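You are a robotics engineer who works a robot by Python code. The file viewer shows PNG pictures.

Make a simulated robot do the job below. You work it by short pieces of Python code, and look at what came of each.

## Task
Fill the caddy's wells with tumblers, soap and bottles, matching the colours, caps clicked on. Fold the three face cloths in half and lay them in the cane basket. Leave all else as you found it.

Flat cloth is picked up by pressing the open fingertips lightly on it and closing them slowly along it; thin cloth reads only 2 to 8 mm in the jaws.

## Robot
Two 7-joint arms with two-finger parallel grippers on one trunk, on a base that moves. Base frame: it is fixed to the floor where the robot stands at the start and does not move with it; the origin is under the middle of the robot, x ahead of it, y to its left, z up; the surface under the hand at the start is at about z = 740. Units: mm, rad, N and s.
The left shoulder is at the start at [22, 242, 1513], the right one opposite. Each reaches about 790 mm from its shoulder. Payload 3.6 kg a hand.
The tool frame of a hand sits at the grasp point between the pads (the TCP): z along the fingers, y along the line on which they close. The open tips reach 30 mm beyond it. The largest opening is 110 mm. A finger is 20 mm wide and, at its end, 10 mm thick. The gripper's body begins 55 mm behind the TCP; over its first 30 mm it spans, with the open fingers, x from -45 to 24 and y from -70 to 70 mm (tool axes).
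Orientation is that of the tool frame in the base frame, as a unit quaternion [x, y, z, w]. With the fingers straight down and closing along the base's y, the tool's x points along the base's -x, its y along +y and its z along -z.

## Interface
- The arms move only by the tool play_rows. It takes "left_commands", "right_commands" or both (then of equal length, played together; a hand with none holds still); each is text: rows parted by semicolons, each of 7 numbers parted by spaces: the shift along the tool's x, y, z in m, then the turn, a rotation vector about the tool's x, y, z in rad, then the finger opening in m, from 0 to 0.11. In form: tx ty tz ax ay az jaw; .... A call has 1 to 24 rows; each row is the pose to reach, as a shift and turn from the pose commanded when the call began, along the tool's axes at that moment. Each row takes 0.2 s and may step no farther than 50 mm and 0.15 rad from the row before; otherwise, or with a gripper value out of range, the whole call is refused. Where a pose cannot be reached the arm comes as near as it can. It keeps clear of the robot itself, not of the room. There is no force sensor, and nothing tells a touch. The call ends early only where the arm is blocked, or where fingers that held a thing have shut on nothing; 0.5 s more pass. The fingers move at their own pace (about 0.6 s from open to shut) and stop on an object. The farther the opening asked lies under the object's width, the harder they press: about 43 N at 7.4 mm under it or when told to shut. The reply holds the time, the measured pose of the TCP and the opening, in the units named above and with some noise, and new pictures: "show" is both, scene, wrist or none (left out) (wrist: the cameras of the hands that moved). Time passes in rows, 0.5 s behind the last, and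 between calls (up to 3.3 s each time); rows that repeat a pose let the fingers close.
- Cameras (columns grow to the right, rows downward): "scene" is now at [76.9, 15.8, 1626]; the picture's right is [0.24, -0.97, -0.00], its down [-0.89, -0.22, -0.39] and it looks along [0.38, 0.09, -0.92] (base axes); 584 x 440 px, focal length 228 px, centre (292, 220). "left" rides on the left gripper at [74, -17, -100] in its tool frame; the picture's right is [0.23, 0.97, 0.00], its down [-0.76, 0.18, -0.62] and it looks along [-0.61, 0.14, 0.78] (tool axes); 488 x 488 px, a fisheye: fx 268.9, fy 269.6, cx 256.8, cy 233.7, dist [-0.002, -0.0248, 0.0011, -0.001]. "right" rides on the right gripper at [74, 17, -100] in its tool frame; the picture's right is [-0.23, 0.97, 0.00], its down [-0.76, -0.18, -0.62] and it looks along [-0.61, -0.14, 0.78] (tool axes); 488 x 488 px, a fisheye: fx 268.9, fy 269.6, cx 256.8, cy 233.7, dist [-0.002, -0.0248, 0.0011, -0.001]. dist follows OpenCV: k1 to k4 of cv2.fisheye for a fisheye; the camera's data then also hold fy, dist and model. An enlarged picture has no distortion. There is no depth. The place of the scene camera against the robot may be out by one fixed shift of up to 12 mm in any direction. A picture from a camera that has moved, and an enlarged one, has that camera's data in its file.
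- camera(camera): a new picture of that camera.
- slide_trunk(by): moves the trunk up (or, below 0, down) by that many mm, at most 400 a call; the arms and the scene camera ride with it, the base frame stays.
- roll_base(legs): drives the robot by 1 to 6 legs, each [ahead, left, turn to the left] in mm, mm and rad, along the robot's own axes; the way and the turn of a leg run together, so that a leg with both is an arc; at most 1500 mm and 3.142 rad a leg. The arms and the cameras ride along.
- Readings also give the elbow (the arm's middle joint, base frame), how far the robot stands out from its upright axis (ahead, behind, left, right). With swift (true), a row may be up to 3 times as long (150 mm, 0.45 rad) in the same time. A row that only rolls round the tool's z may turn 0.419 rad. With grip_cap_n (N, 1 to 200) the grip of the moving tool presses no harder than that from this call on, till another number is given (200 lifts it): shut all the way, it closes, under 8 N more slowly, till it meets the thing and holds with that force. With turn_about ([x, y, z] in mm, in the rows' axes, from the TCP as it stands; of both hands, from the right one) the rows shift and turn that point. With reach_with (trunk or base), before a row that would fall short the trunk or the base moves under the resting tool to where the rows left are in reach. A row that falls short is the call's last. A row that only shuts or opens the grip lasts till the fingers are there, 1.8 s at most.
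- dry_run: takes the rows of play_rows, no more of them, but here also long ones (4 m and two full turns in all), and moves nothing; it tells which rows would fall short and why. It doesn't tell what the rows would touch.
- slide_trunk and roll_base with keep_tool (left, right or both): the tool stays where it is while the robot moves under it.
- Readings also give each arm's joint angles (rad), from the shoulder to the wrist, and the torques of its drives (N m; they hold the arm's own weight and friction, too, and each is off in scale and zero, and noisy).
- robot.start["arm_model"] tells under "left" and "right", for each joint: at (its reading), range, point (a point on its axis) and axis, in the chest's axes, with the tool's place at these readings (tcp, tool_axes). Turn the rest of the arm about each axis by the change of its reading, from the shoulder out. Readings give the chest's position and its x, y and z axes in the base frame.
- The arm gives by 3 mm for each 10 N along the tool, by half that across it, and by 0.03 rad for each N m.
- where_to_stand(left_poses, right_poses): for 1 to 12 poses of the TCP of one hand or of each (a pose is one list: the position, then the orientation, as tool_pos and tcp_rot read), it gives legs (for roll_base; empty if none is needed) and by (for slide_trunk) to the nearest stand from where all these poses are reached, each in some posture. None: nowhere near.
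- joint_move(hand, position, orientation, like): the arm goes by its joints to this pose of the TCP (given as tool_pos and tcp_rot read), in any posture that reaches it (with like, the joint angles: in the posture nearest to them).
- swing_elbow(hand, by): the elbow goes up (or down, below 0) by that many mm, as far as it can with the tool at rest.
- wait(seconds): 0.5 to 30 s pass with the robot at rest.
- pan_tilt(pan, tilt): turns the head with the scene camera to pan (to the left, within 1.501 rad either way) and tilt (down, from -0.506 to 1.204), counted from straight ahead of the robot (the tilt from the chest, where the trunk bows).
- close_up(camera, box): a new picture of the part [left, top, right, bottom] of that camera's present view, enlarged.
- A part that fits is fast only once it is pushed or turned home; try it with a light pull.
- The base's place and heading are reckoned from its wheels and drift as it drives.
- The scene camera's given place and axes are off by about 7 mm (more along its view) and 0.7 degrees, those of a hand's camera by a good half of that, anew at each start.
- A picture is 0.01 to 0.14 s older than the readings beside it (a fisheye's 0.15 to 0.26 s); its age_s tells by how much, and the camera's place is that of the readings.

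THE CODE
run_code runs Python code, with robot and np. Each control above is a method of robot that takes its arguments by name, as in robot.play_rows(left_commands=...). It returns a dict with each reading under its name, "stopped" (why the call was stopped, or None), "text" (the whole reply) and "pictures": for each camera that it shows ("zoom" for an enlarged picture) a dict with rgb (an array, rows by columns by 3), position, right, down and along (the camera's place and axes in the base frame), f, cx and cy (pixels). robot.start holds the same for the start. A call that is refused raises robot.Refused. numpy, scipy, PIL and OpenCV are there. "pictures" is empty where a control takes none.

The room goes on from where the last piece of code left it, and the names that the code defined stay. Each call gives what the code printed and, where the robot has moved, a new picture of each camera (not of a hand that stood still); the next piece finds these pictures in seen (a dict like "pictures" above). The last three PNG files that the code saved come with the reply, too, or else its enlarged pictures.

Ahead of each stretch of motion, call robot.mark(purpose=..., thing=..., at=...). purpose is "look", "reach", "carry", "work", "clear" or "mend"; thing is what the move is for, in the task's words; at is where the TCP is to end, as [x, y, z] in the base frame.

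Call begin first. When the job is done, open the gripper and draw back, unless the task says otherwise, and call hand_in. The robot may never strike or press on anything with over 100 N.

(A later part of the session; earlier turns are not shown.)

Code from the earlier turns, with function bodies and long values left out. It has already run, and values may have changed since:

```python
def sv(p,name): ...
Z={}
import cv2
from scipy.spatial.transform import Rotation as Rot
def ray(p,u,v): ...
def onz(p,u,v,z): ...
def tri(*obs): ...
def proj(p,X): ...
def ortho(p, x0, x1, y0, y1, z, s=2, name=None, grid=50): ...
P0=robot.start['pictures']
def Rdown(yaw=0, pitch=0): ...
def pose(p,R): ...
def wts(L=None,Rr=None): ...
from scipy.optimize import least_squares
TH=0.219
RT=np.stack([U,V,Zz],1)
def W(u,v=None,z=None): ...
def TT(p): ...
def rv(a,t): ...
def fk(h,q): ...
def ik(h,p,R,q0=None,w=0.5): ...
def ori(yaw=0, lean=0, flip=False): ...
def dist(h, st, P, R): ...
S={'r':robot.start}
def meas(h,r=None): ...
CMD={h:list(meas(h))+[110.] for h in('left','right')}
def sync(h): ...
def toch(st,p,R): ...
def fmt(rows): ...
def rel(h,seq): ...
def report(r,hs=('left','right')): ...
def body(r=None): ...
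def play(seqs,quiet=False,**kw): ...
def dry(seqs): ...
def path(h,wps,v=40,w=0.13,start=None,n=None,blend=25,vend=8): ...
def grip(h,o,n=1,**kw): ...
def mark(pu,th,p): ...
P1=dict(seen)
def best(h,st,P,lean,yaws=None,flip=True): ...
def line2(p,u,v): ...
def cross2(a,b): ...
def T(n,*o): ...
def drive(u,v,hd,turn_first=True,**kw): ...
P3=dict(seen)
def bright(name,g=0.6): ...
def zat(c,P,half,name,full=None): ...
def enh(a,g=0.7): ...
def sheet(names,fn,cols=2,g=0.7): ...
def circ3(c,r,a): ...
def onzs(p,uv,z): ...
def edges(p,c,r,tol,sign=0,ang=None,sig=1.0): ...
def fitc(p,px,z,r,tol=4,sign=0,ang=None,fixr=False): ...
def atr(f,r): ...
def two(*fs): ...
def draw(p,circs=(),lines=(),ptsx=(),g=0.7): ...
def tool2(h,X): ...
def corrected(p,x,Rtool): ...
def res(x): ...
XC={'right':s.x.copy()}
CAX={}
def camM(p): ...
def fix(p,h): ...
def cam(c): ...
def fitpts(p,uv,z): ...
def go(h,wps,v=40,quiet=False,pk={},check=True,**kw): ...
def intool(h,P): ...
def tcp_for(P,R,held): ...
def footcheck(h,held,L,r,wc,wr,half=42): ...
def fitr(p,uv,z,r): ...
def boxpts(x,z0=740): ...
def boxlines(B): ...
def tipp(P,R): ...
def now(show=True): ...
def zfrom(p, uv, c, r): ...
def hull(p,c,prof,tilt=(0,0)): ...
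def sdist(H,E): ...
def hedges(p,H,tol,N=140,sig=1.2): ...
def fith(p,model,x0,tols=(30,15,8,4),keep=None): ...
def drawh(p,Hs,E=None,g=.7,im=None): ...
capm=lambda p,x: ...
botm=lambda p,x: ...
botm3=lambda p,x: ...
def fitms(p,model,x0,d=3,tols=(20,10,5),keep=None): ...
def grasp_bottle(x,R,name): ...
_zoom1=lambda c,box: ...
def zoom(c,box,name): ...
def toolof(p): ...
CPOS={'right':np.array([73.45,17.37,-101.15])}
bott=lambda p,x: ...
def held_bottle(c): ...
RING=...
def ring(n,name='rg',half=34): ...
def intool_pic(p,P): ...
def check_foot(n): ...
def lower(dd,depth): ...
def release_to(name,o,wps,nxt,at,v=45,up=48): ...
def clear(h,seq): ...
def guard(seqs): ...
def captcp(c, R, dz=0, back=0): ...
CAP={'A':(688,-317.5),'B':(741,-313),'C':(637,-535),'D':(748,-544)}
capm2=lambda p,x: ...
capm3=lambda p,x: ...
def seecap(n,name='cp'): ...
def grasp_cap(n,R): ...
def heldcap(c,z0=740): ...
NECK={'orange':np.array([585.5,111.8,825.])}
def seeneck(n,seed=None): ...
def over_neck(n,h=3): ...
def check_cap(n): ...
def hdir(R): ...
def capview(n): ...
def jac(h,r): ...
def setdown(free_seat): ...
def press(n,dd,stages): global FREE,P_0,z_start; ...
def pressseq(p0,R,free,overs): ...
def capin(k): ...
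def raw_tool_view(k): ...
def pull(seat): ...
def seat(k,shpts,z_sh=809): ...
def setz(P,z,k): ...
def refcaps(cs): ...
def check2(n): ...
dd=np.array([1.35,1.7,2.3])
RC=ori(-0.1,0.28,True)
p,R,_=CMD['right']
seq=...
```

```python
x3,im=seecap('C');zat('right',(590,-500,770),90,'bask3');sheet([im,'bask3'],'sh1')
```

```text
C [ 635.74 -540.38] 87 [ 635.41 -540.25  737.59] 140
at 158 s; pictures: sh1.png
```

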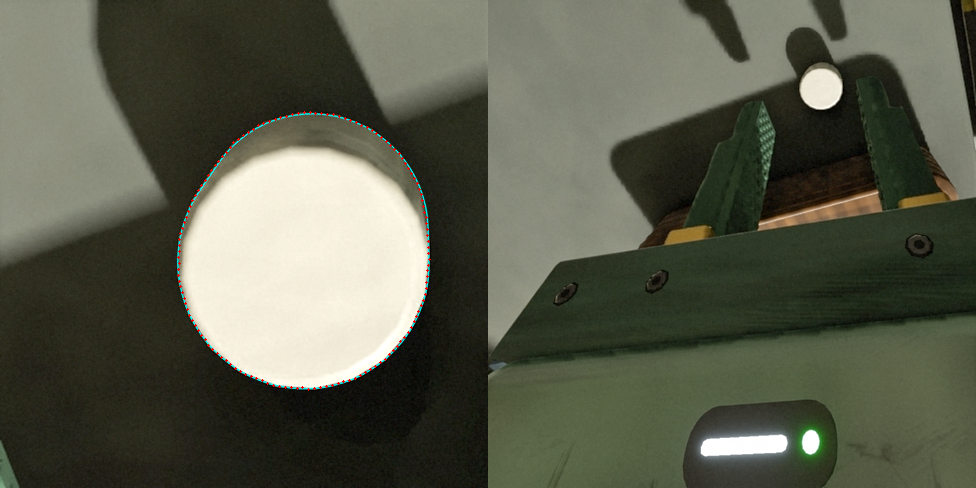

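```python
CAP['C']=np.array([635.5,-540.3]);grasp_cap('C',RC)
```

```text
right uvz [ 628.5 -538.6  773.7] err [-3.2 -0.3  0.3] rot [-0.003, 0.005, -0.004] open 20.5 q [1.045, 1.927, -1.792, 1.611, 1.845, -0.475, -2.628] elb [ 388. -531. 1176.]
t 160.4 stopped None
at 160 s; pictures: scene, right
```

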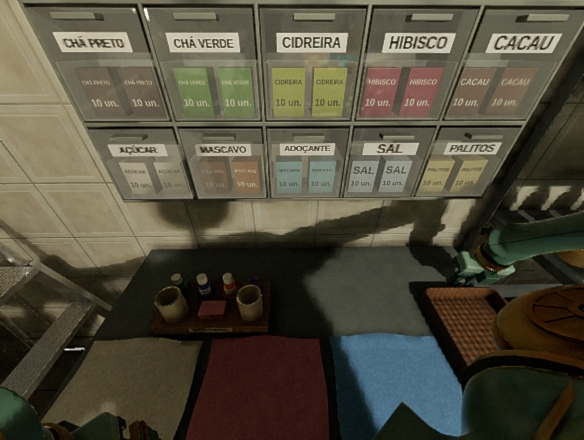

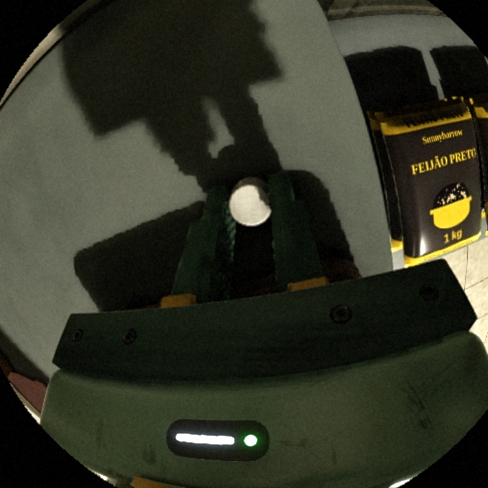

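```python
CFOOT,im=heldcap(CAP['C'],738.8);sheet([im],'sh1',1)
assert abs(CFOOT[1])<1 and abs(CFOOT[0]+4)<3.5, CFOOT
p=CMD['right'][0];R3=ori(0.2,0.28,True)
NECK['purple']=np.array([586.8,48,825.])
tv=tcp_for(NECK['purple']+[-19,-4,15],R3,CFOOT)
mark('carry','cap',tcp_for(NECK['purple'],R3,CFOOT))
go('right',[(p+W(-4,4,28),RC,0,26),(W(615,-440,822),RC,0),(W(590,-200,845),ori(0.1,.28,True),0),(W(562,-30,878),R3,0),(tv,R3,0,28)],v=47,pk=dict(blend=16))
```

```text
held cap [ 635.27 -539.47] 76 in tool [-3.43 -0.13 35.23]
clearance [19. 93. 34.]
right uvz [561.   42.8 875. ] err [-0.5  0.2  0.2] rot [0.002, 0.001, -0.004] open 20.5 q [1.354, 0.703, -1.281, 1.958, 1.724, -2.115, -0.815] elb [ 557. -252. 1030.]
t 164.0 stopped None
at 164 s; pictures: scene, right, sh1.png
```

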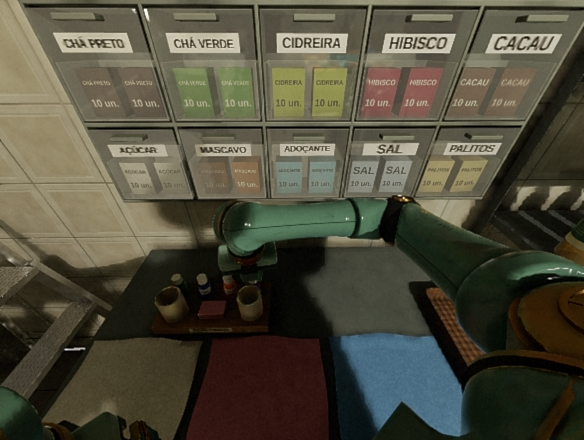

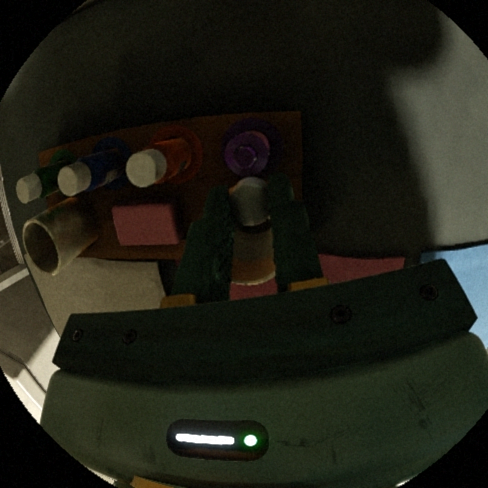

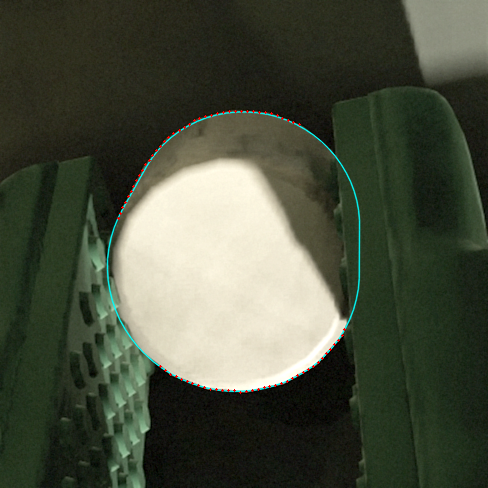

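```python
ims=seeneck('purple');zat('right',(605,20,770),25,'ref0');sheet(ims+['ref0'],'sh1',3)
```

```text
purple ring [587.59  49.17 769.68] 99
neck [587.03  49.45 825.18] 117 shoulder [587.04  49.65 809.18] 14.110943360194995 118 neck-ring [-0.57  0.27 55.5 ]
at 164 s; pictures: sh1.png
```

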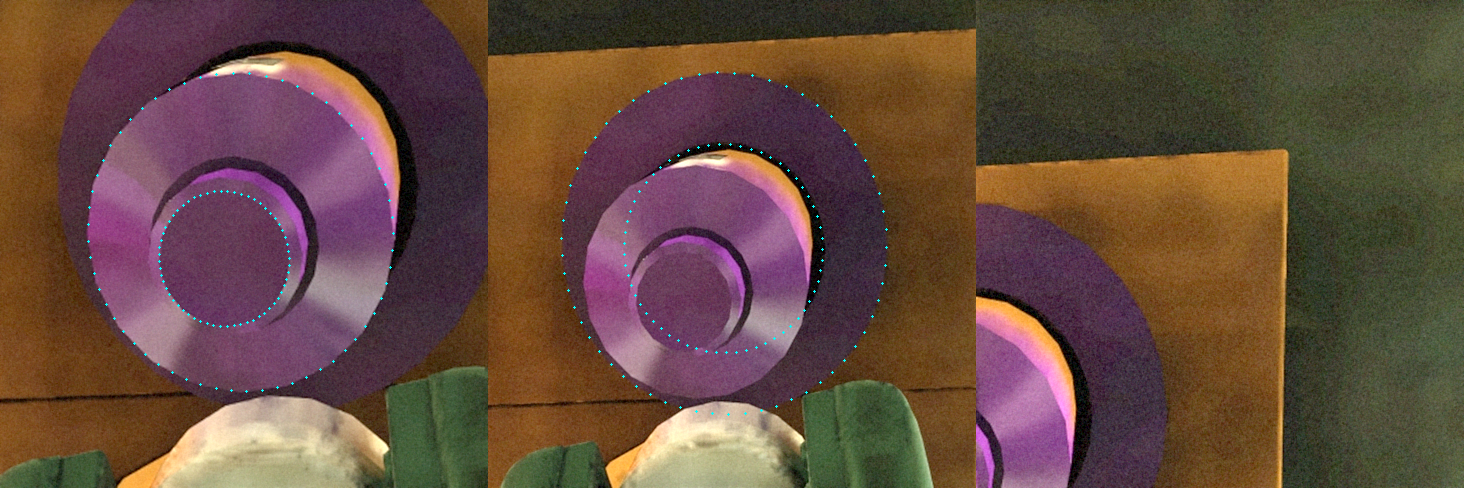

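```python
NOFF=NECK['purple']-RING['purple'];N0=NECK['purple'].copy();NECK['purple']=N0-[.7,0,0];over_neck('purple');NECK['purple']=N0
```

```text
clearance [ 15. 139. 606.]
right uvz [579.8  47.9 862.9] err [-0.6 -0.1  0.1] rot [0.001, 0.003, -0.004] open 20.5 q [1.323, 0.691, -1.257, 1.878, 1.663, -2.065, -0.915] elb [ 554. -250. 1022.]
t 165.5 stopped None
at 166 s; pictures: scene, right
```

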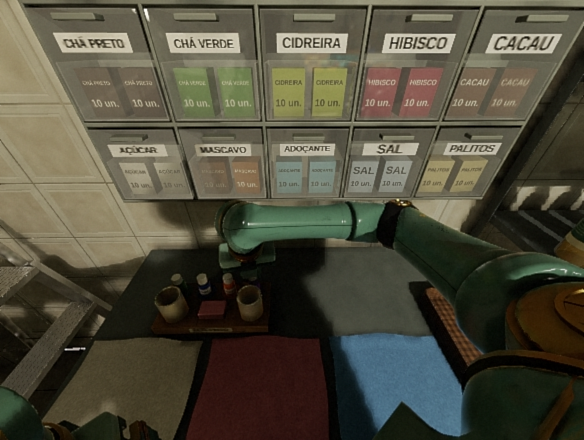

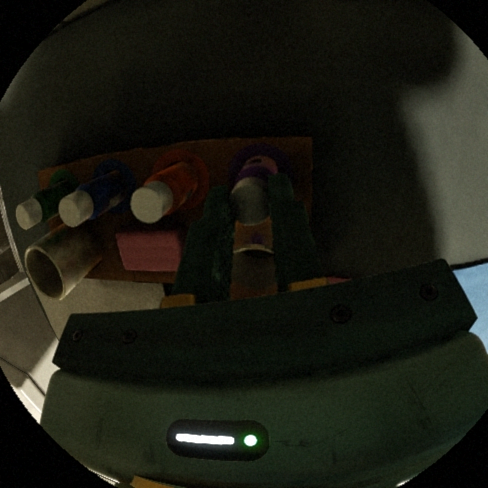

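```python
dd=check_cap('purple');zat('right',(605,20,770),25,'ref1');sheet([draw(Z['hc'],[(NECK['purple']-[0,0,16],14.05)]),'k2','ref1'],'sh1',3)
```

```text
purple ring [586.45  47.32 770.01] 101
held cap [586.07  49.07] 75 in tool [-3.49 -0.1  35.21]
cap [586.07  49.07 827.91] cap-neck [0.19 1.48 2.4 ] [0.25 1.46 2.72]
at 166 s; pictures: sh1.png
```

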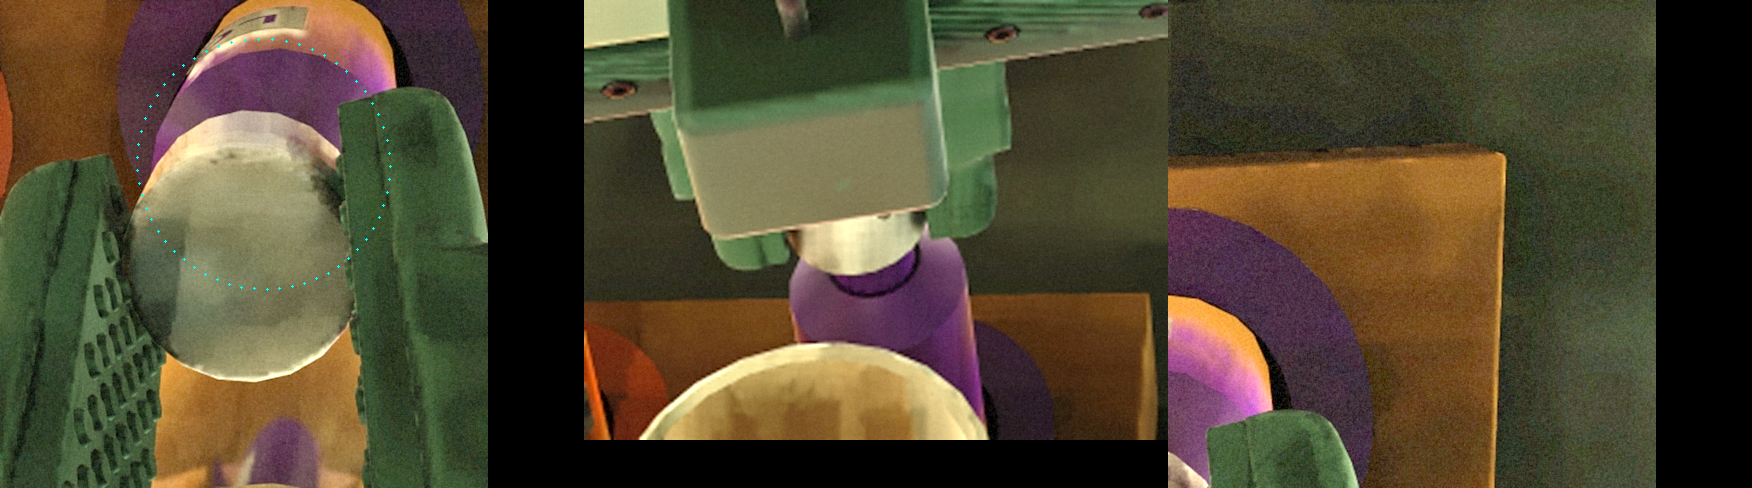

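```python
dd=np.array([0.3,1.45,2.7+1.2])
def pressseq(p0,R,free,overs):
    h,s=hdir(R);return [(p0+[0,0,-(free+o)]+h*0.11*max(o,0),R,0) for o in overs]
press('purple',dd,[[-11.3,-9.5,-6.5,-3,0,4,8,12,14.5]])
```

```text
right uvz [579.5  47.2 851.3] err [-2.1  0.4 14.9] rot [0.008, -0.013, -0.003] open 20.5 q [1.288, 0.688, -1.257, 1.868, 1.599, -2.03, -0.939] elb [ 551. -252. 1015.]
t 167.7 stopped None
entered 7.7 F [  0.08   1.65 -32.82]
at 168 s; pictures: scene, right
```

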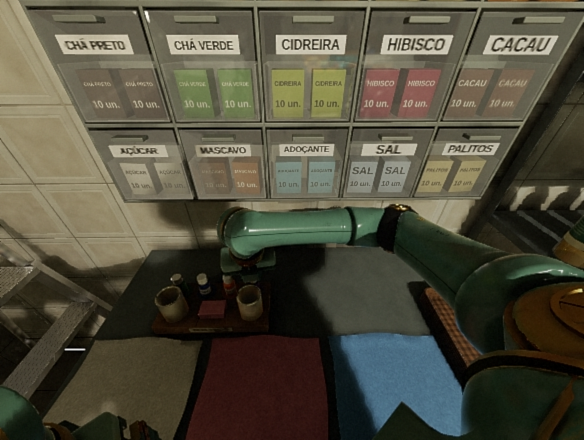

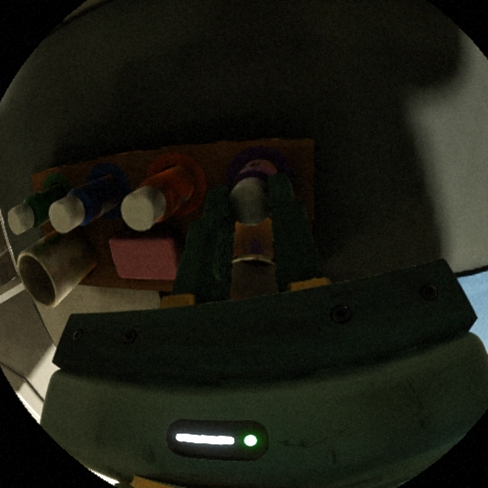

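```python
Z['k2h']=Z['k2'];capview('purple');Z['k2p']=Z['k2'];Z['k1p']=Z['k1'];pull(7.4);
```

```text
tool [579.86  47.29 851.49]
right uvz [579.5  46.2 859.4] err [-0.6 -0.3  0.9] rot [0.002, -0.001, -0.004] open 20.5 q [1.316, 0.696, -1.262, 1.883, 1.648, -2.056, -0.916] elb [ 553. -252. 1021.]
t 169.0 stopped None
at 169 s; pictures: scene, right, sh1.png
```

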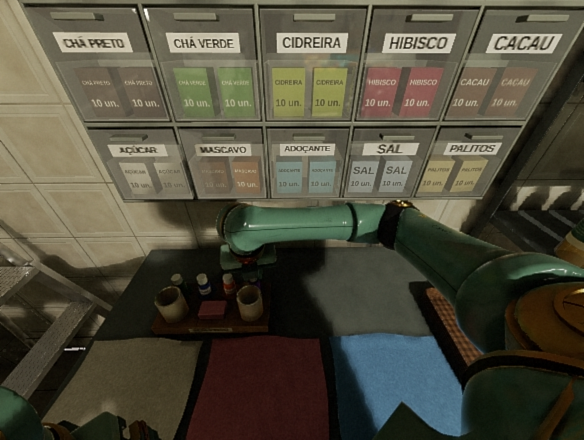

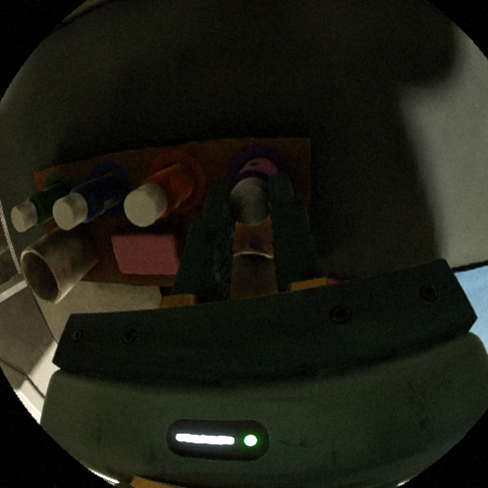

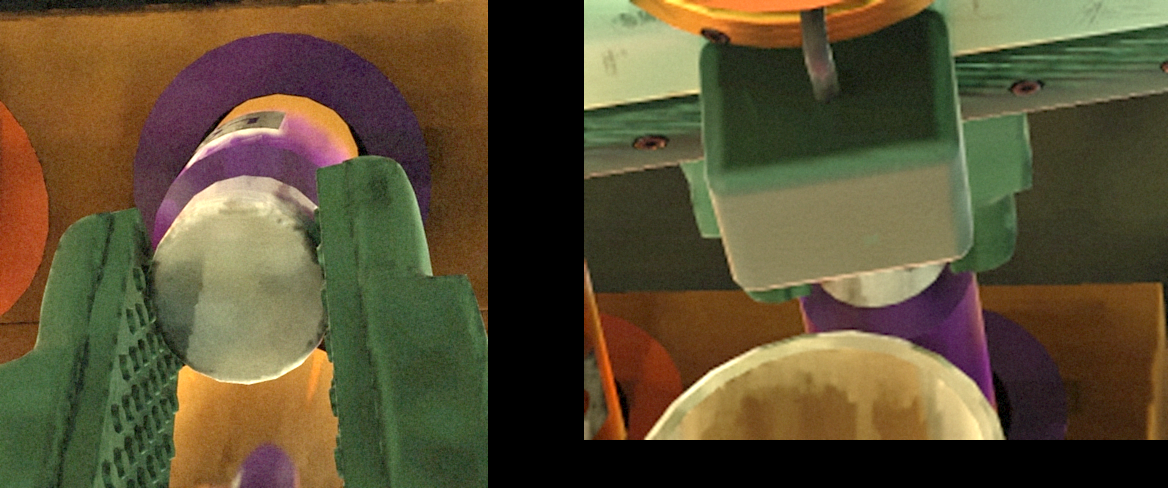

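```python
capview('purple');sheet(['k2h','k2p','k2',raw_tool_view(Z['k1p']),raw_tool_view(Z['k1'])],'sh1',3,g=.5)
```

```text
tool [579.79  46.13 859.08]
at 169 s; pictures: sh1.png
```

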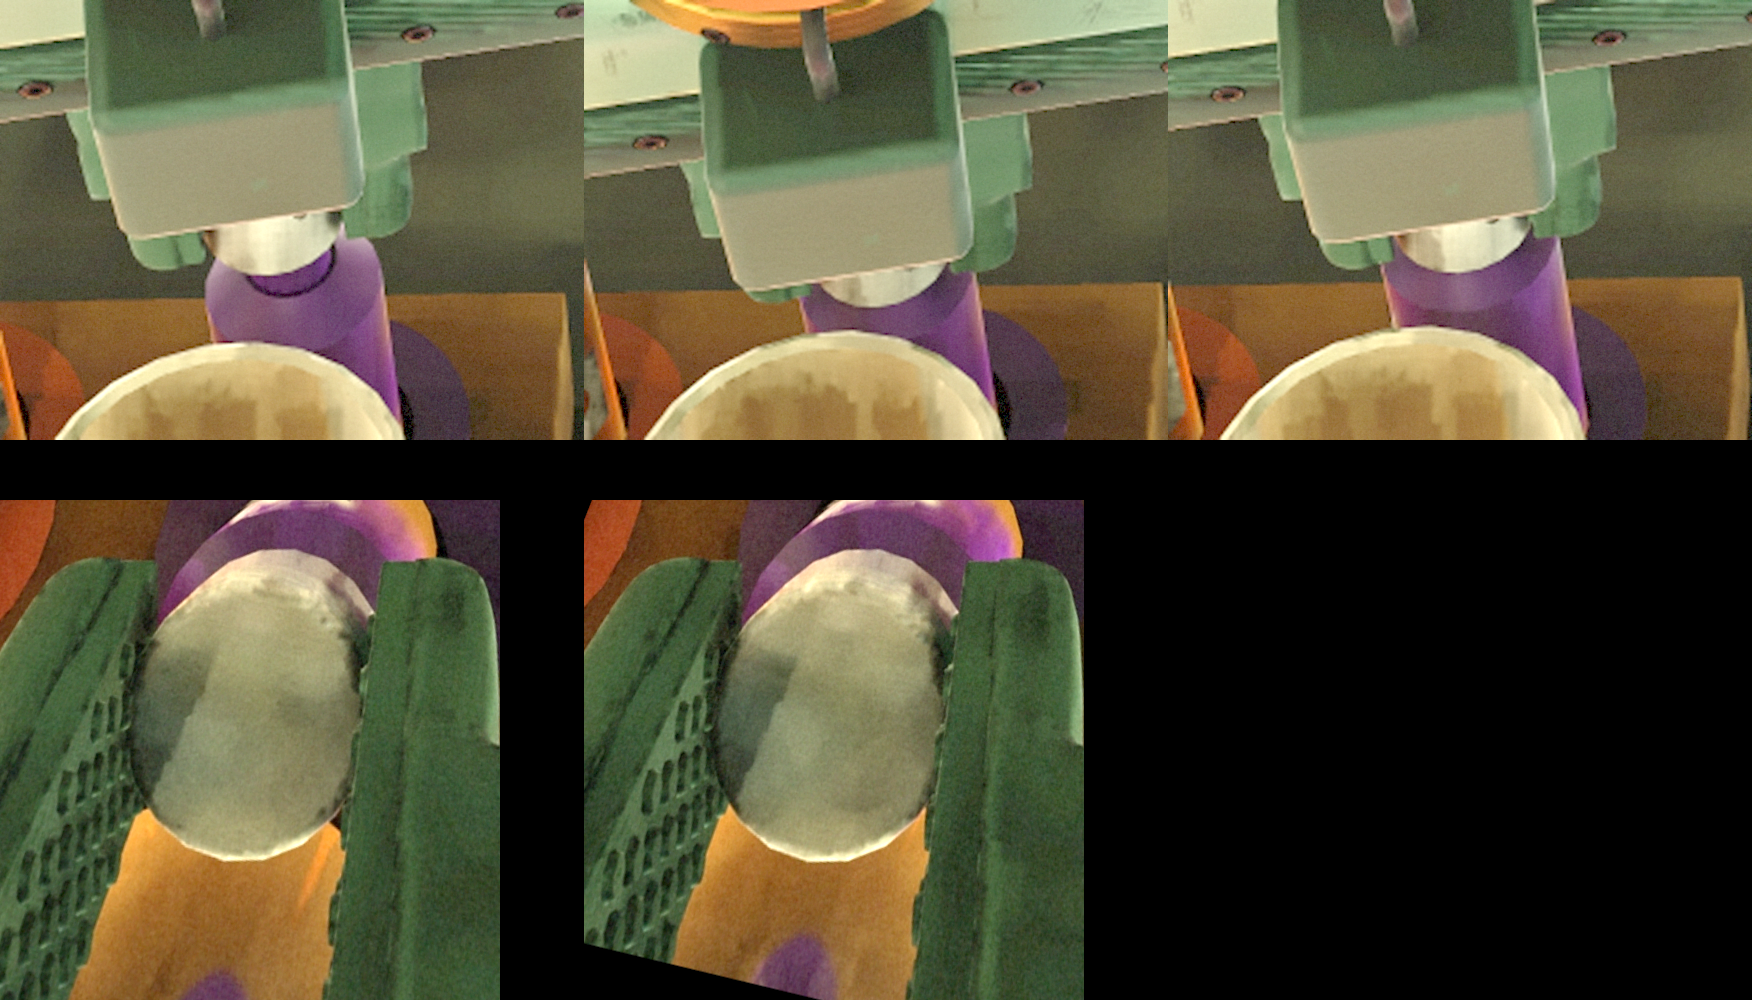

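```python
setdown(dd[2]+7.9);report(S['r'])
def orthoT(p,u0,u1,v0,v1,z,s=1.5,grid=50,g=.7):
    us=np.arange(u1,u0,-1/s);vs=np.arange(v1,v0,-1/s);Vv,Uu=np.meshgrid(vs,us)
    P=np.stack([Uu.ravel(),Vv.ravel(),np.full(Uu.size,z)],1)@RT.T
    uv=proj(p,P).astype(np.float32);back=((P-p['position'])@p['along']<1);uv[back]=-10
    im=cv2.remap(np.ascontiguousarray(enh(p['rgb'],g)),uv[:,0].reshape(Uu.shape)-.5,uv[:,1].reshape(Uu.shape)-.5,cv2.INTER_CUBIC)
    if grid:
        ov=im.copy()
        for x in np.arange(np.ceil(u0/grid)*grid,u1,grid):
            r=int((u1-x)*s);cv2.line(ov,(0,r),(im.shape[1],r),(255,255,0),1);cv2.putText(im,str(int(x)),(2,r-2),0,0.4,(255,255,255));cv2.putText(ov,str(int(x)),(2,r-2),0,0.4,(255,255,255))
        for y in np.arange(np.ceil(v0/grid)*grid,v1,grid):
            c=int((v1-y)*s);cv2.line(ov,(c,0),(c,im.shape[0]),(255,255,0),1);cv2.putText(im,str(int(y)),(c+2,12),0,0.4,(255,255,255));cv2.putText(ov,str(int(y)),(c+2,12),0,0.4,(255,255,255))
        im=cv2.addWeighted(im,.65,ov,.35,0)
    return im
a=orthoT(fix(P3['right'],'right'),180,620,-650,450,741)
b=orthoT(fix(P1['right'],'right'),180,620,-650,450,741)
c=orthoT(P0['left'],180,620,-650,450,741)
sheet([a,b,c],'sh1',1)
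sheet([orthoT(fix(P1['right'],'right'),200,640,-650,-300,785,2),orthoT(fix(P0['right'],'right'),200,640,-650,-300,785,2)],'sh2')
```

```text
left uvz [234.4 179.7 878.8] err [ 0.2  0.1 -0.9] rot [-0.0, 0.002, 0.0] open 109.9 q [1.676, 0.637, -1.71, 2.4, 1.923, -1.805, 2.344] elb [  84.  426. 1097.]
right uvz [579.1  46.2 851.8] err [-1.  -0.3  0.8] rot [0.0, -0.001, -0.004] open 34.3 q [1.299, 0.693, -1.264, 1.876, 1.623, -2.039, -0.929] elb [ 552. -253. 1017.]
t 170.0 stopped None
at 170 s; pictures: scene, right, sh1.png, sh2.png
```

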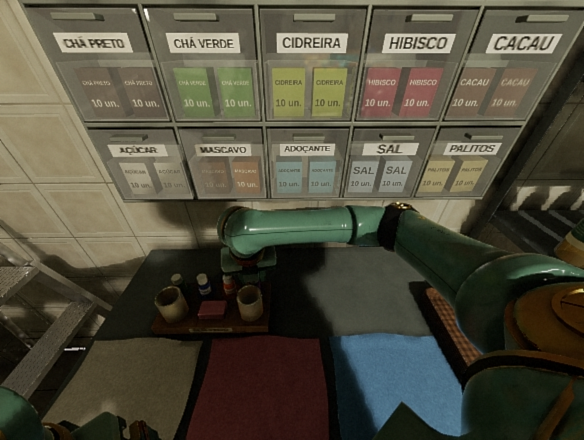

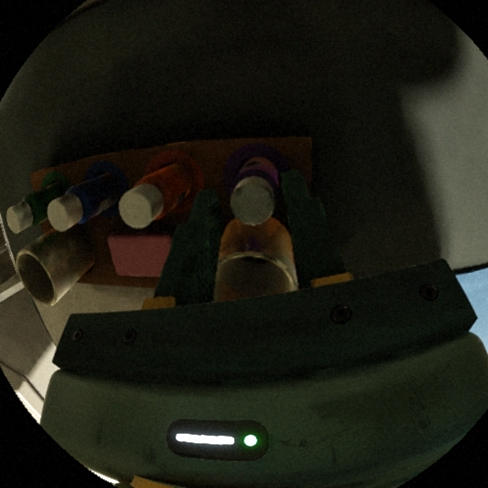

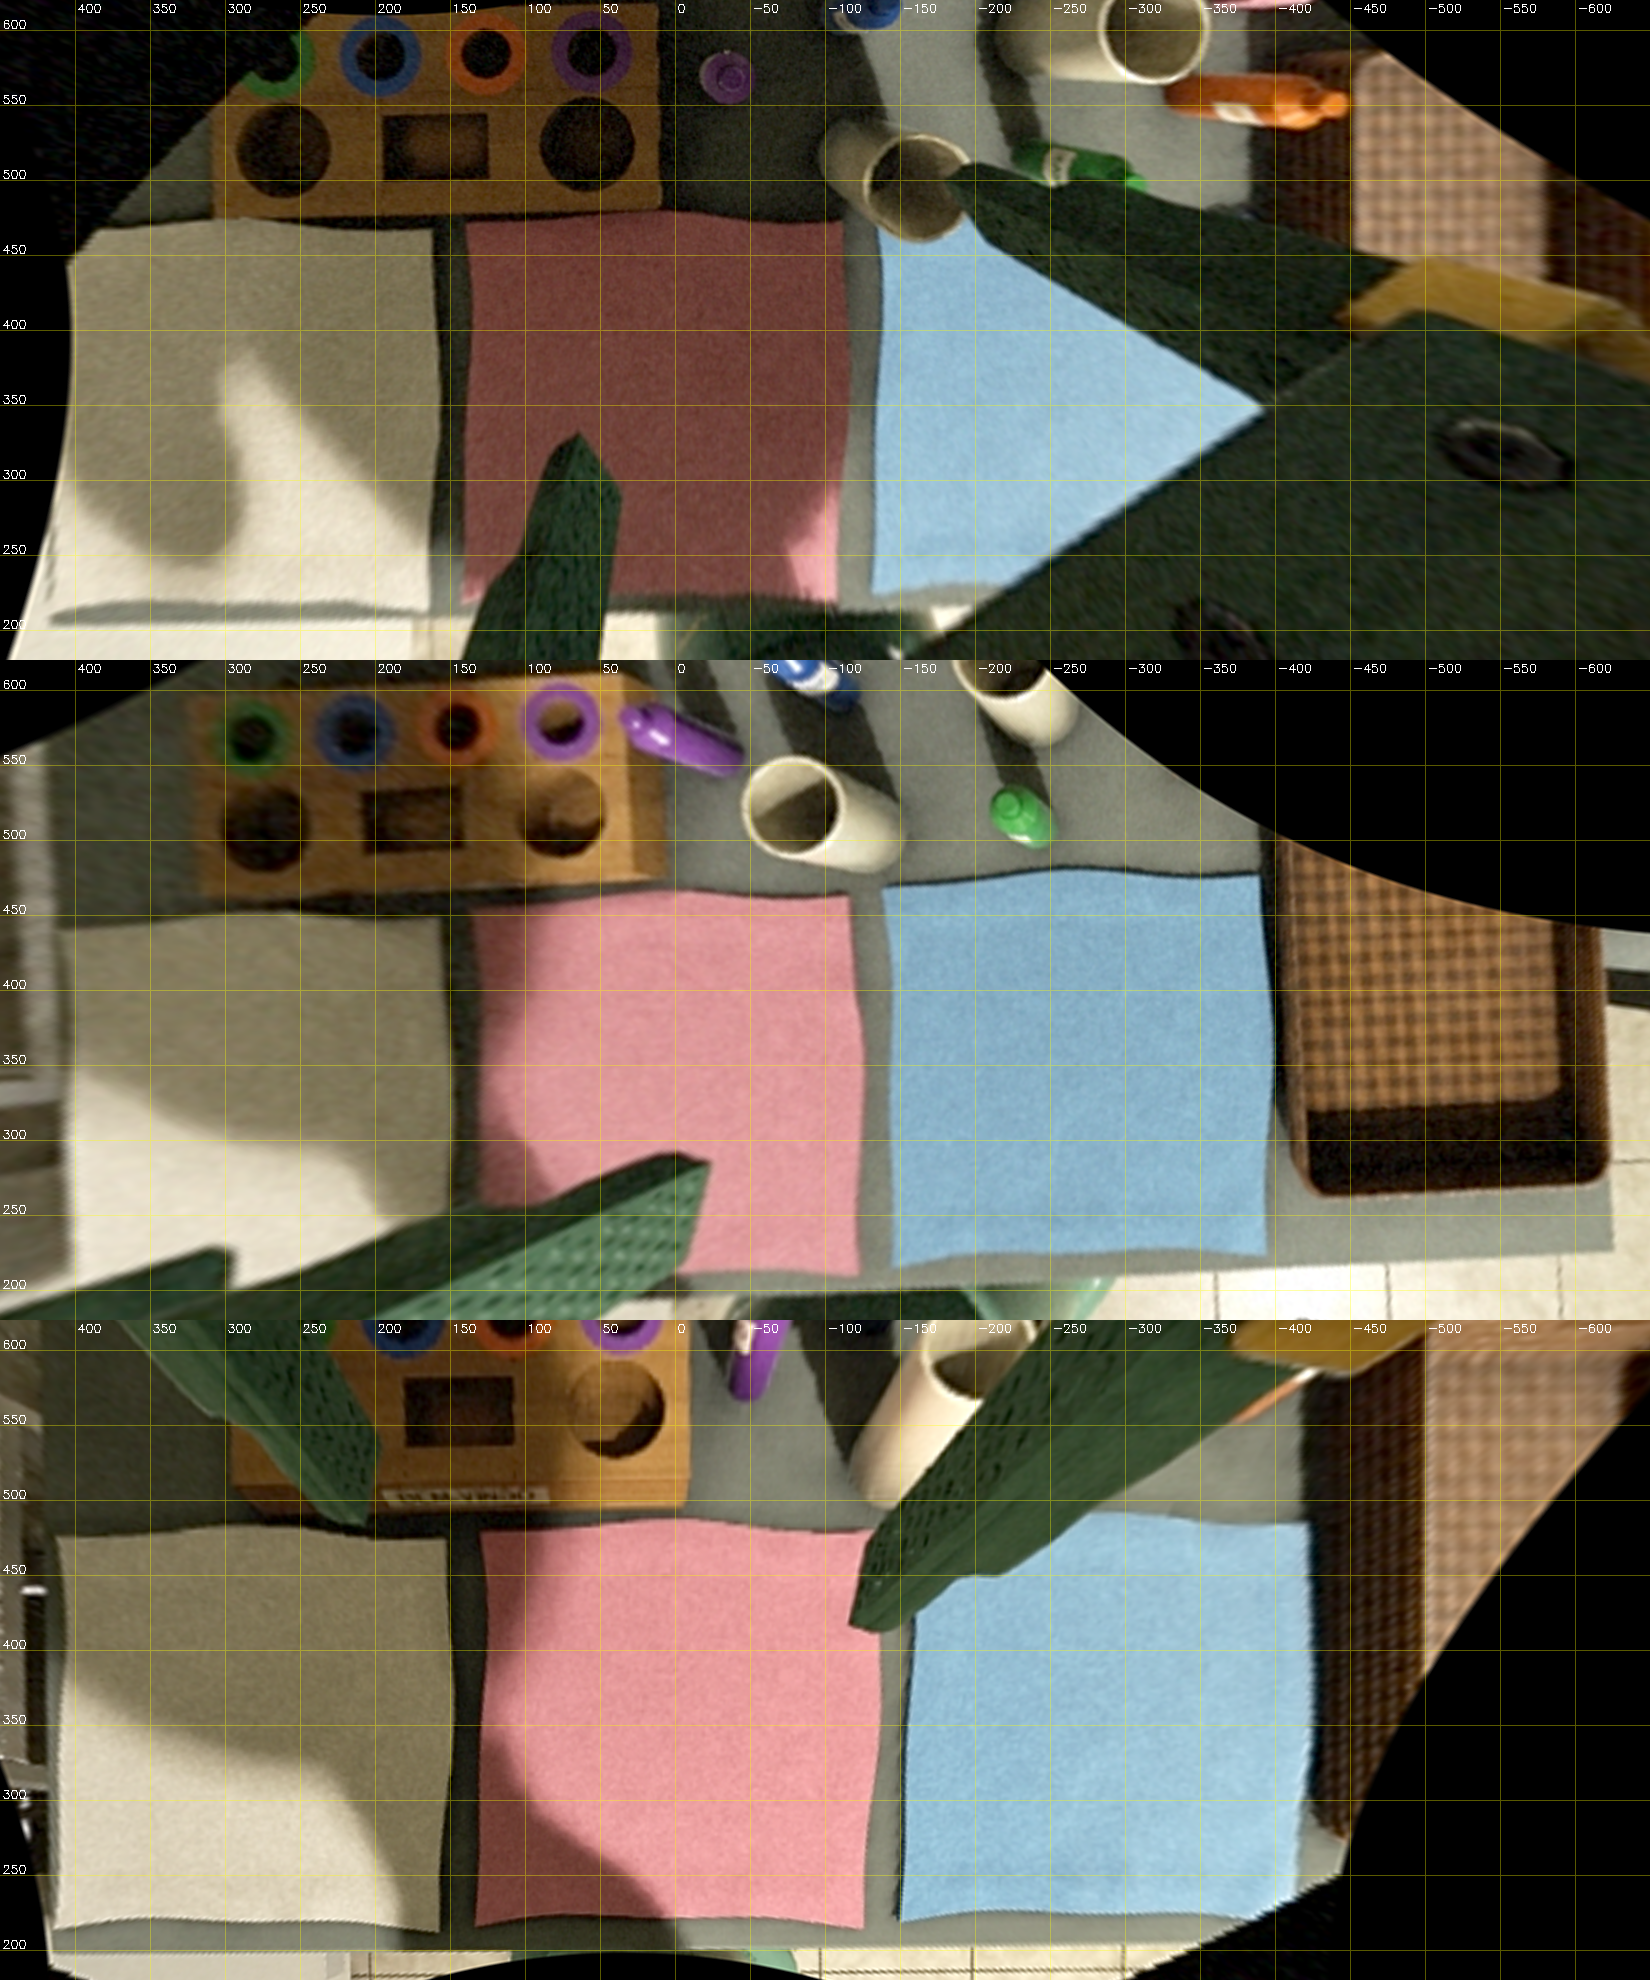

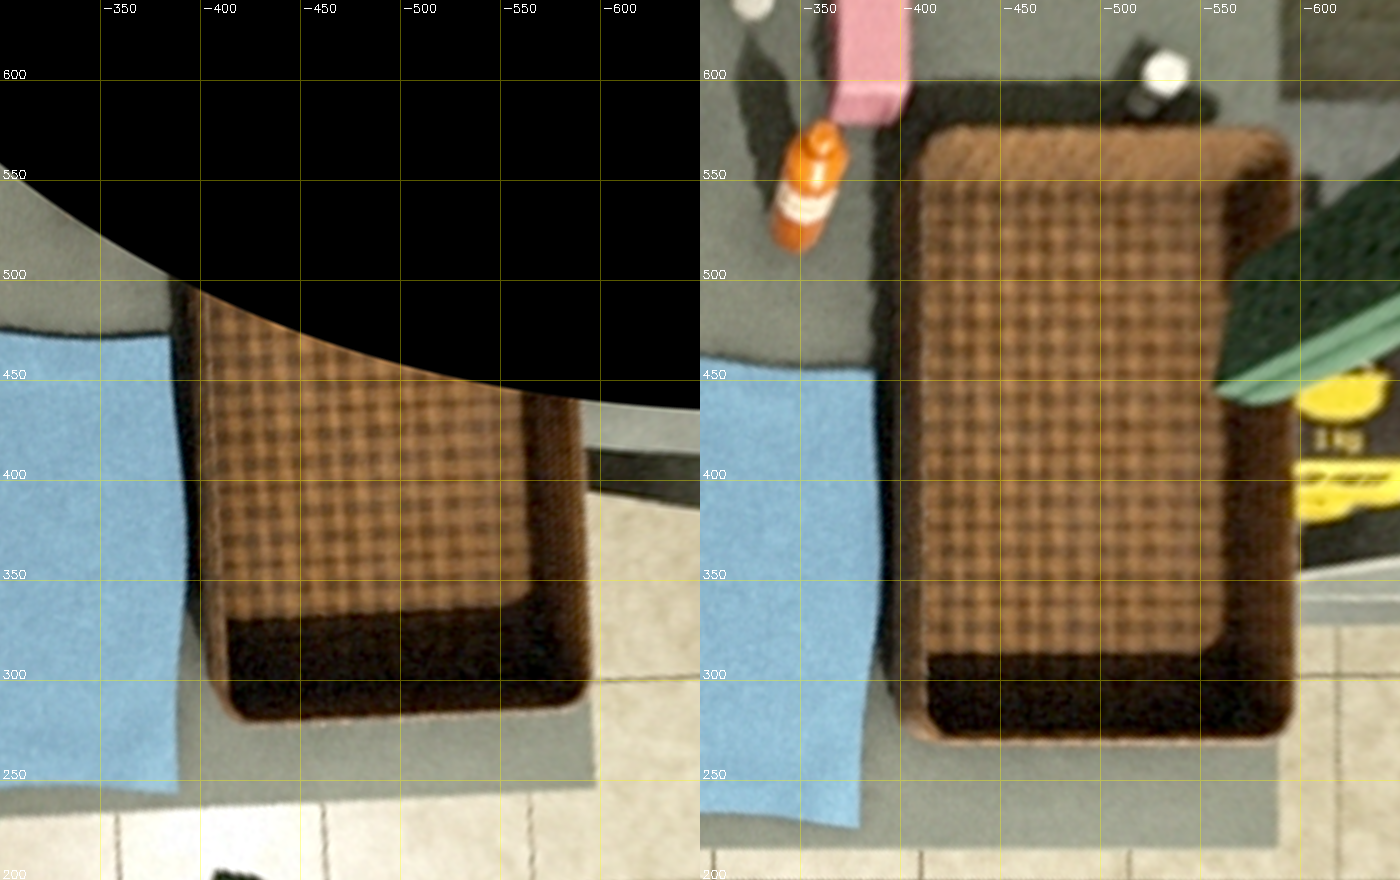

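```python
NAVG=4
pt,Rt=meas('left');out=[]
for s,b in((1,[325,180,425,280]),(-1,[85,135,185,235])):
    p=zoom('left',b,'lf%d'%s)
    L=[(tool2('left',(x,s*55,30)),tool2('left',(x,s*55,-30))) for x in(-10,10)]+[(tool2('left',(-10,s*55,30)),tool2('left',(10,s*55,30)))]
    out.append(draw(p,lines=L,g=.45))
sheet(out,'sh1')
zoom('scene',[0,220,170,440],'lad');sheet(['lad',cv2.resize(enh(P3['scene']['rgb'][0:230,100:340]),None,fx=2.5,fy=2.5)],'sh2')
```

```text
at 170 s; pictures: sh1.png, sh2.png
```

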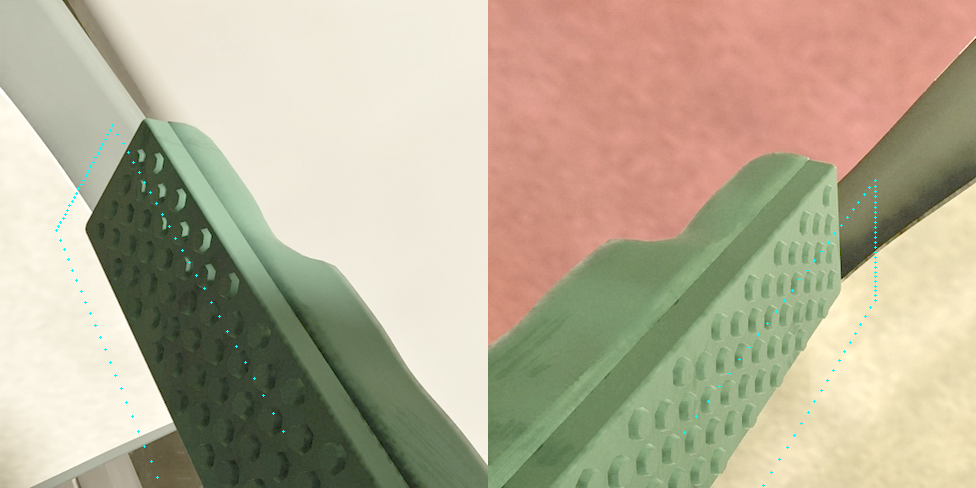

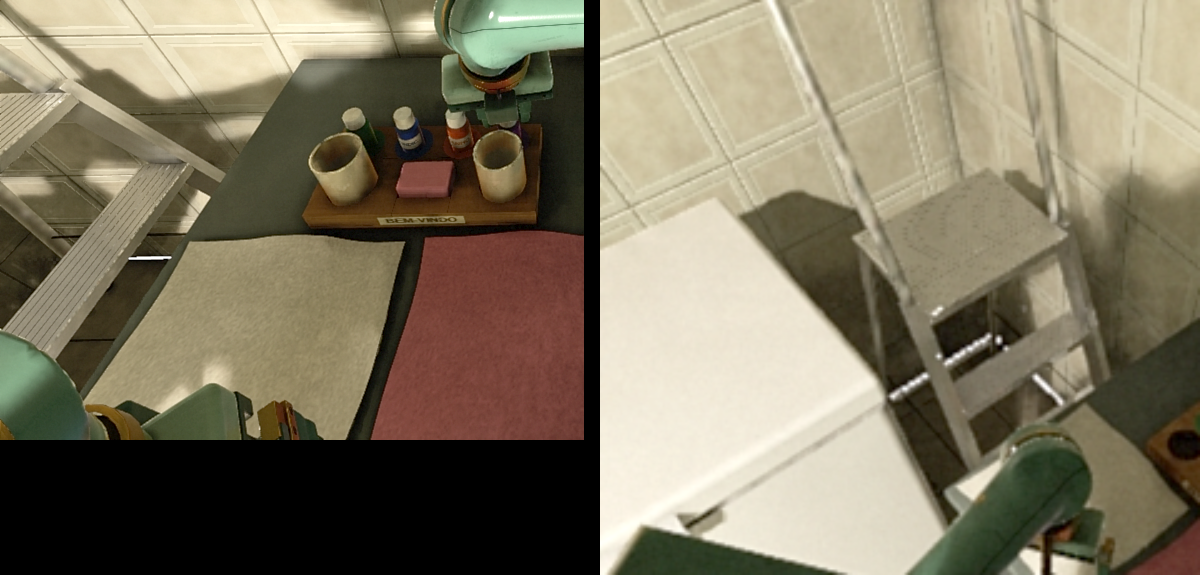

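```python
pt,Rt=meas('left');k=Z['lf1']
CAX['left']=Rt.T@camM(k);CPOS['left']=Rt.T@(k['position']-pt);print(CPOS['left'])
obs=[('lf1',(10,55,30),(146,118)),('lf1',(-10,55,30),(86,227)),('lf-1',(10,-55,30),(348,165)),('lf-1',(-10,-55,30),(353,294))]
lin=[('lf1',(-10,55),(200,488)),('lf-1',(-10,-55),(222,488))]
s=least_squares(res,np.zeros(6));print(s.x[:3],s.x[3:]*1000,s.fun);XC['left']=s.x.copy()
def p3(x,y): return (P3['scene'],100+(x-600)/2.5,y/2.5)
T('platform far right',p3(1065,232),(Z['s6'],315,238))
T('platform far right',p3(1065,232),(Z['lad'],77,96))
T('platform near left',p3(853,238),(Z['s6'],130,372))
for n,o in(('near right',p3(935,318)),('rail top',p3(775,0)),('rail low',p3(905,300)),('frz top corner',p3(882,385))): print(n,[(z,TT(onz(*o,z))[:2].round(0).tolist()) for z in(700,750,800,850,1000,1200,1400)])
BOW=np.array(S['r']['chest axes']).T;hd0=S['r']['robot x, y, heading'][2]
RCH=Rot.from_euler('z',-hd0).as_matrix()@BOW;PCH=Rot.from_euler('z',-hd0).as_matrix()@(np.array(S['r']['chest position'])-[*S['r']['robot x, y, heading'][:2],0]);print(RCH,PCH)
def ikS(h,st,P,R,q0):
    Rb=Rot.from_euler('z',TH+st[2]).as_matrix();Rc=Rb@RCH;c=W(st[0],st[1],0)+Rb@PCH
    q,e=ik(h,Rc.T@(W(P)-c),Rc.T@R,q0,w=.3);el=TT(c+Rc@fk(h,q)[2][3]);return q,round(e,1),el.round(0)
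for st,cs in(((-20,-260,0),[(352,-260,0,770),(352,-260,0,920)]),((-20,170,0),[(343,284,0,770),(343,284,0,920)]),((0,-250,-.65),[(429,-380,-1.571,920),(429,-540,-1.571,790)]),((0,-320,-.5),[(429,-380,-1.571,920),(429,-540,-1.571,790)])):
    for u,v,a,z in cs:
        for h,sg in(('left',1),('right',-1)):
            P=(u-sg*90*np.sin(a),v+sg*90*np.cos(a),z);q0=np.array([1.2,.6,-1.4,1.9,1.4,-1.7,-.0 if h=='left' else -.3])
            print(st,h,np.round(P),*ikS(h,st,P,ori(a-sg*np.pi/2,0),q0))
```

```text
[ 73.47 -16.95 -99.99]
[-7.11  2.21 10.34] [-1.56  1.63  8.24] [ 0.45 -1.2  -1.04  2.04 -0.15 -1.57  0.05  0.15 -0.32  0.93 -1.42  0.44  2.07 -0.31  0.33  1.65]
platform far right [609.  610.6 863.1] [5.3, 5.3]
platform far right [715.2 754.  722.8] [1.8, 1.8]
platform near left [371.6 932.4 775.1] [6.9, 6.9]
near right [(700, [402.0, 751.0]), (750, [383.0, 702.0]), (800, [365.0, 652.0]), (850, [346.0, 603.0]), (1000, [289.0, 455.0]), (1200, [214.0, 257.0]), (1400, [138.0, 59.0])]
rail top [(700, [681.0, 1921.0]), (750, [645.0, 1799.0]), (800, [609.0, 1677.0]), (850, [573.0, 1555.0]), (1000, [464.0, 1189.0]), (1200, [320.0, 701.0]), (1400, [175.0, 213.0])]
rail low [(700, [383.0, 824.0]), (750, [365.0, 770.0]), (800, [348.0, 716.0]), (850, [330.0, 662.0]), (1000, [277.0, 500.0]), (1200, [207.0, 285.0]), (1400, [136.0, 69.0])]
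frz top corner [(700, [245.0, 681.0]), (750, [236.0, 636.0]), (800, [227.0, 591.0]), (850, [218.0, 546.0]), (1000, [190.0, 410.0]), (1200, [154.0, 230.0]), (1400, [118.0, 50.0])]
[[ 0.98  0.    0.2 ]
 [-0.    1.   -0.  ]
 [-0.2   0.    0.98]] [  70.45   -1.65 1130.9 ]
(-20, -260, 0) left [ 352. -170.  770.] [ 1.24  0.54 -1.57  2.06  1.63 -1.87  0.55] 0.0 [313. 116. 984.]
(-20, -260, 0) right [ 352. -350.  770.] [ 1.25  0.53 -1.58  2.05  1.63 -1.86  0.55] 0.0 [ 315. -636.  985.]
(-20, -260, 0) left [ 352. -170.  920.] [ 1.76  0.55 -1.61  2.22  2.12 -1.87  0.69] 0.0 [ 350.  119. 1121.]
(-20, -260, 0) right [ 352. -350.  920.] [ 1.79  0.54 -1.65  2.21  2.11 -1.82  0.67] 0.0 [ 352. -639. 1130.]
(-20, 170, 0) left [343. 374. 770.] [ 1.15  0.93 -1.48  2.21  1.57 -1.76  0.27] 0.0 [ 243.  642. 1006.]
(-20, 170, 0) right [343. 194. 770.] [ 1.29  0.16 -1.63  1.81  1.67 -1.89  0.7 ] 0.0 [344. -95. 979.]
(-20, 170, 0) left [343. 374. 920.] [ 1.65  0.98 -1.5   2.39  2.13 -1.95  0.47] 0.0 [ 266.  653. 1105.]
(-20, 170, 0) right [343. 194. 920.] [ 1.81  0.15 -1.66  1.96  2.13 -1.79  0.79] 0.0 [ 382.  -92. 1135.]
(0, -250, -0.65) left [ 519. -380.  920.] [ 1.51  0.79 -1.29  1.87  2.15 -2.12 -0.72] 0.0 [ 525.  -93. 1073.]
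(0, -250, -0.65) right [ 339. -380.  920.] [ 1.91 -0.12 -1.74  1.74  2.17 -1.64  1.68] 0.0 [ 205. -631. 1164.]
(0, -250, -0.65) left [ 519. -540.  790.] [ 1.33  0.21 -1.27  1.09  1.69 -1.87 -1.07] 0.0 [ 466. -256. 1002.]
(0, -250, -0.65) right [ 339. -540.  790.] [ 1.4   0.29 -1.59  1.69  1.76 -1.8   1.33] 0.0 [ 114. -719. 1013.]
(0, -320, -0.5) left [ 519. -380.  920.] [ 1.51  0.77 -1.29  1.9   2.16 -2.14 -0.81] 0.0 [ 497.  -94. 1071.]
(0, -320, -0.5) right [ 339. -380.  920.] [ 1.95 -0.16 -1.76  1.77  2.17 -1.59  1.87] 0.0 [ 262. -651. 1175.]
(0, -320, -0.5) left [ 519. -540.  790.] [ 1.32  0.2  -1.3   1.21  1.7  -1.9  -1.08] 0.0 [ 459. -257.  996.]
(0, -320, -0.5) right [ 339. -540.  790.] [ 1.4   0.33 -1.64  1.86  1.74 -1.8   1.62] 0.0 [ 175. -776. 1014.]
at 170 s; pictures: none, as the robot has not moved
```

```python
def stand():
    x,y,h=S['r']['robot x, y, heading'];b=TT([x,y,0]);return np.array([b[0],b[1],h-TH])
def viaStand(p,R,st):
    """pose that, after driving to stand st, becomes (p,R)"""
    s0=stand();Rz=Rot.from_euler('z',s0[2]-st[2]).as_matrix();return Rz@(p-W(st[0],st[1],0))+W(s0[0],s0[1],0),Rz@R
SG={'left':1,'right':-1}
def pairpose(u,v,a,ztip,half=90):
    return {h:(W(u-sg*half*np.sin(a),v+sg*half*np.cos(a),ztip+30),ori(a-sg*np.pi/2,0)) for h,sg in SG.items()}
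def both(wp,v=40,pk={},**kw):
    ss={h:path(h,w,v=v,**pk) for h,w in wp.items()};n=max(len(s) for s in ss.values())
    ss={h:path(h,w,v=v,n=n,**pk) for h,w in wp.items()};guard(ss);return play(ss,**kw)
STB=(-30,-200,-0.2)
pp={h:viaStand(*x,STB) for h,x in pairpose(352,-260,0,842).items()}
p,R,_=CMD['right'];sync('left')
mark('clear','cap on purple bottle',pp['right'][0])
both({'right':[(p+W(-6,0,34),R,36,22),(pp['right'][0],pp['right'][1],50)],'left':[(pp['left'][0],pp['left'][1],50)]},pk=dict(blend=14));body()
```

```text
clearance [ 17. 140. 609.]
right uvz [406.1  77.  873. ] err [-0.9  0.1  1. ] rot [0.004, 0.003, -0.003] open 49.2 q [1.511, 0.469, -1.501, 2.044, 1.995, -1.991, 0.447] elb [ 554. -173. 1053.]
left uvz [271.8 196.2 872.1] err [-0.5 -0.1  0.1] rot [-0.002, -0.004, -0.001] open 48.8 q [1.524, 0.613, -1.546, 2.239, 1.972, -1.953, 0.887] elb [  86.  420. 1060.]
t 173.3 stopped None
base uv [  41.25 -109.27] hd 0.645 chest [  98.53  -68.24 1130.6 ] axes [[0.6368, 0.7438, -0.203], [-0.7596, 0.6504, 0.0], [0.132, 0.1542, 0.9792]] out [460.0, 290.0, 460.0, 420.0] trunk [-244.0, 519.0] head [-0.649, 0.649]
at 173 s; pictures: scene, right, left
```

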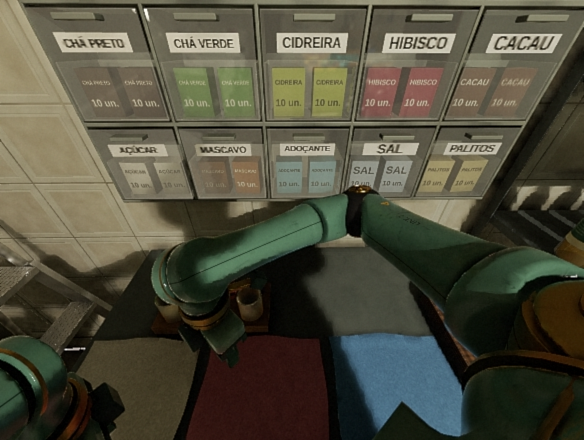

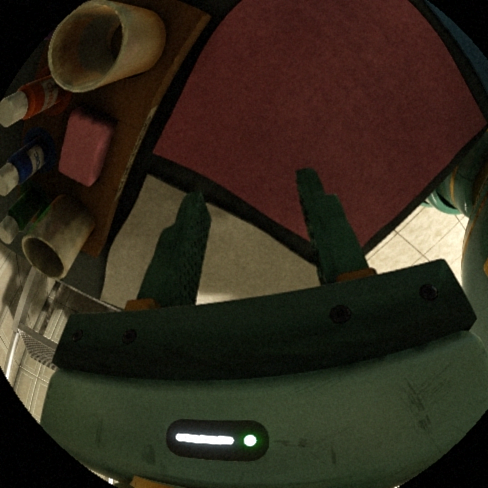

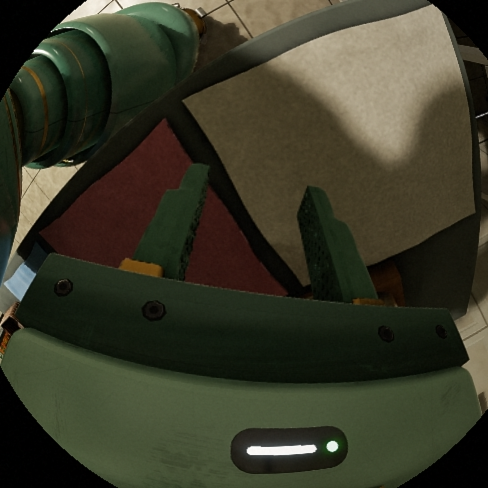

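```python
mark('reach','blue face cloth',W(352,-260,772))
r=drive(-35,-198,-0.2,turn_first=False)
S['r']=robot.pan_tilt(pan=-0.1,tilt=0.85);body()
```

```text
[[-114.2718414564533, -25.064782338461406, 0.0], [0, 0, -0.845]]
left uvz [ 347.8 -176.9  872.1] err [0. 0. 0.] rot [0.0, 0.0, 0.0] open 48.8 q [1.525, 0.611, -1.548, 2.238, 1.972, -1.953, 0.888] elb [ 395.  110. 1060.]
right uvz [ 345.3 -356.4  873. ] err [0. 0. 0.] rot [0.0, 0.0, 0.0] open 49.2 q [1.51, 0.469, -1.501, 2.044, 1.995, -1.991, 0.447] elb [ 253. -631. 1053.]
t 176.5 stopped None
base uv [ -39.41 -204.22] hd -0.211 chest [  34.58 -218.84 1130.6 ] axes [[0.9792, 0.005, -0.203], [-0.005, 1.0, 0.0005], [0.203, 0.0005, 0.9792]] out [460.0, 330.0, 460.0, 420.0] trunk [-244.0, 519.0] head [-0.649, 0.649]
base uv [ -39.41 -204.22] hd -0.212 chest [  34.69 -218.35 1130.6 ] axes [[0.9792, 0.0041, -0.203], [-0.0042, 1.0, 0.0], [0.203, 0.0009, 0.9792]] out [460.0, 330.0, 460.0, 420.0] trunk [-244.0, 519.0] head [-0.098, 0.852]
at 178 s; pictures: scene, right, left
```

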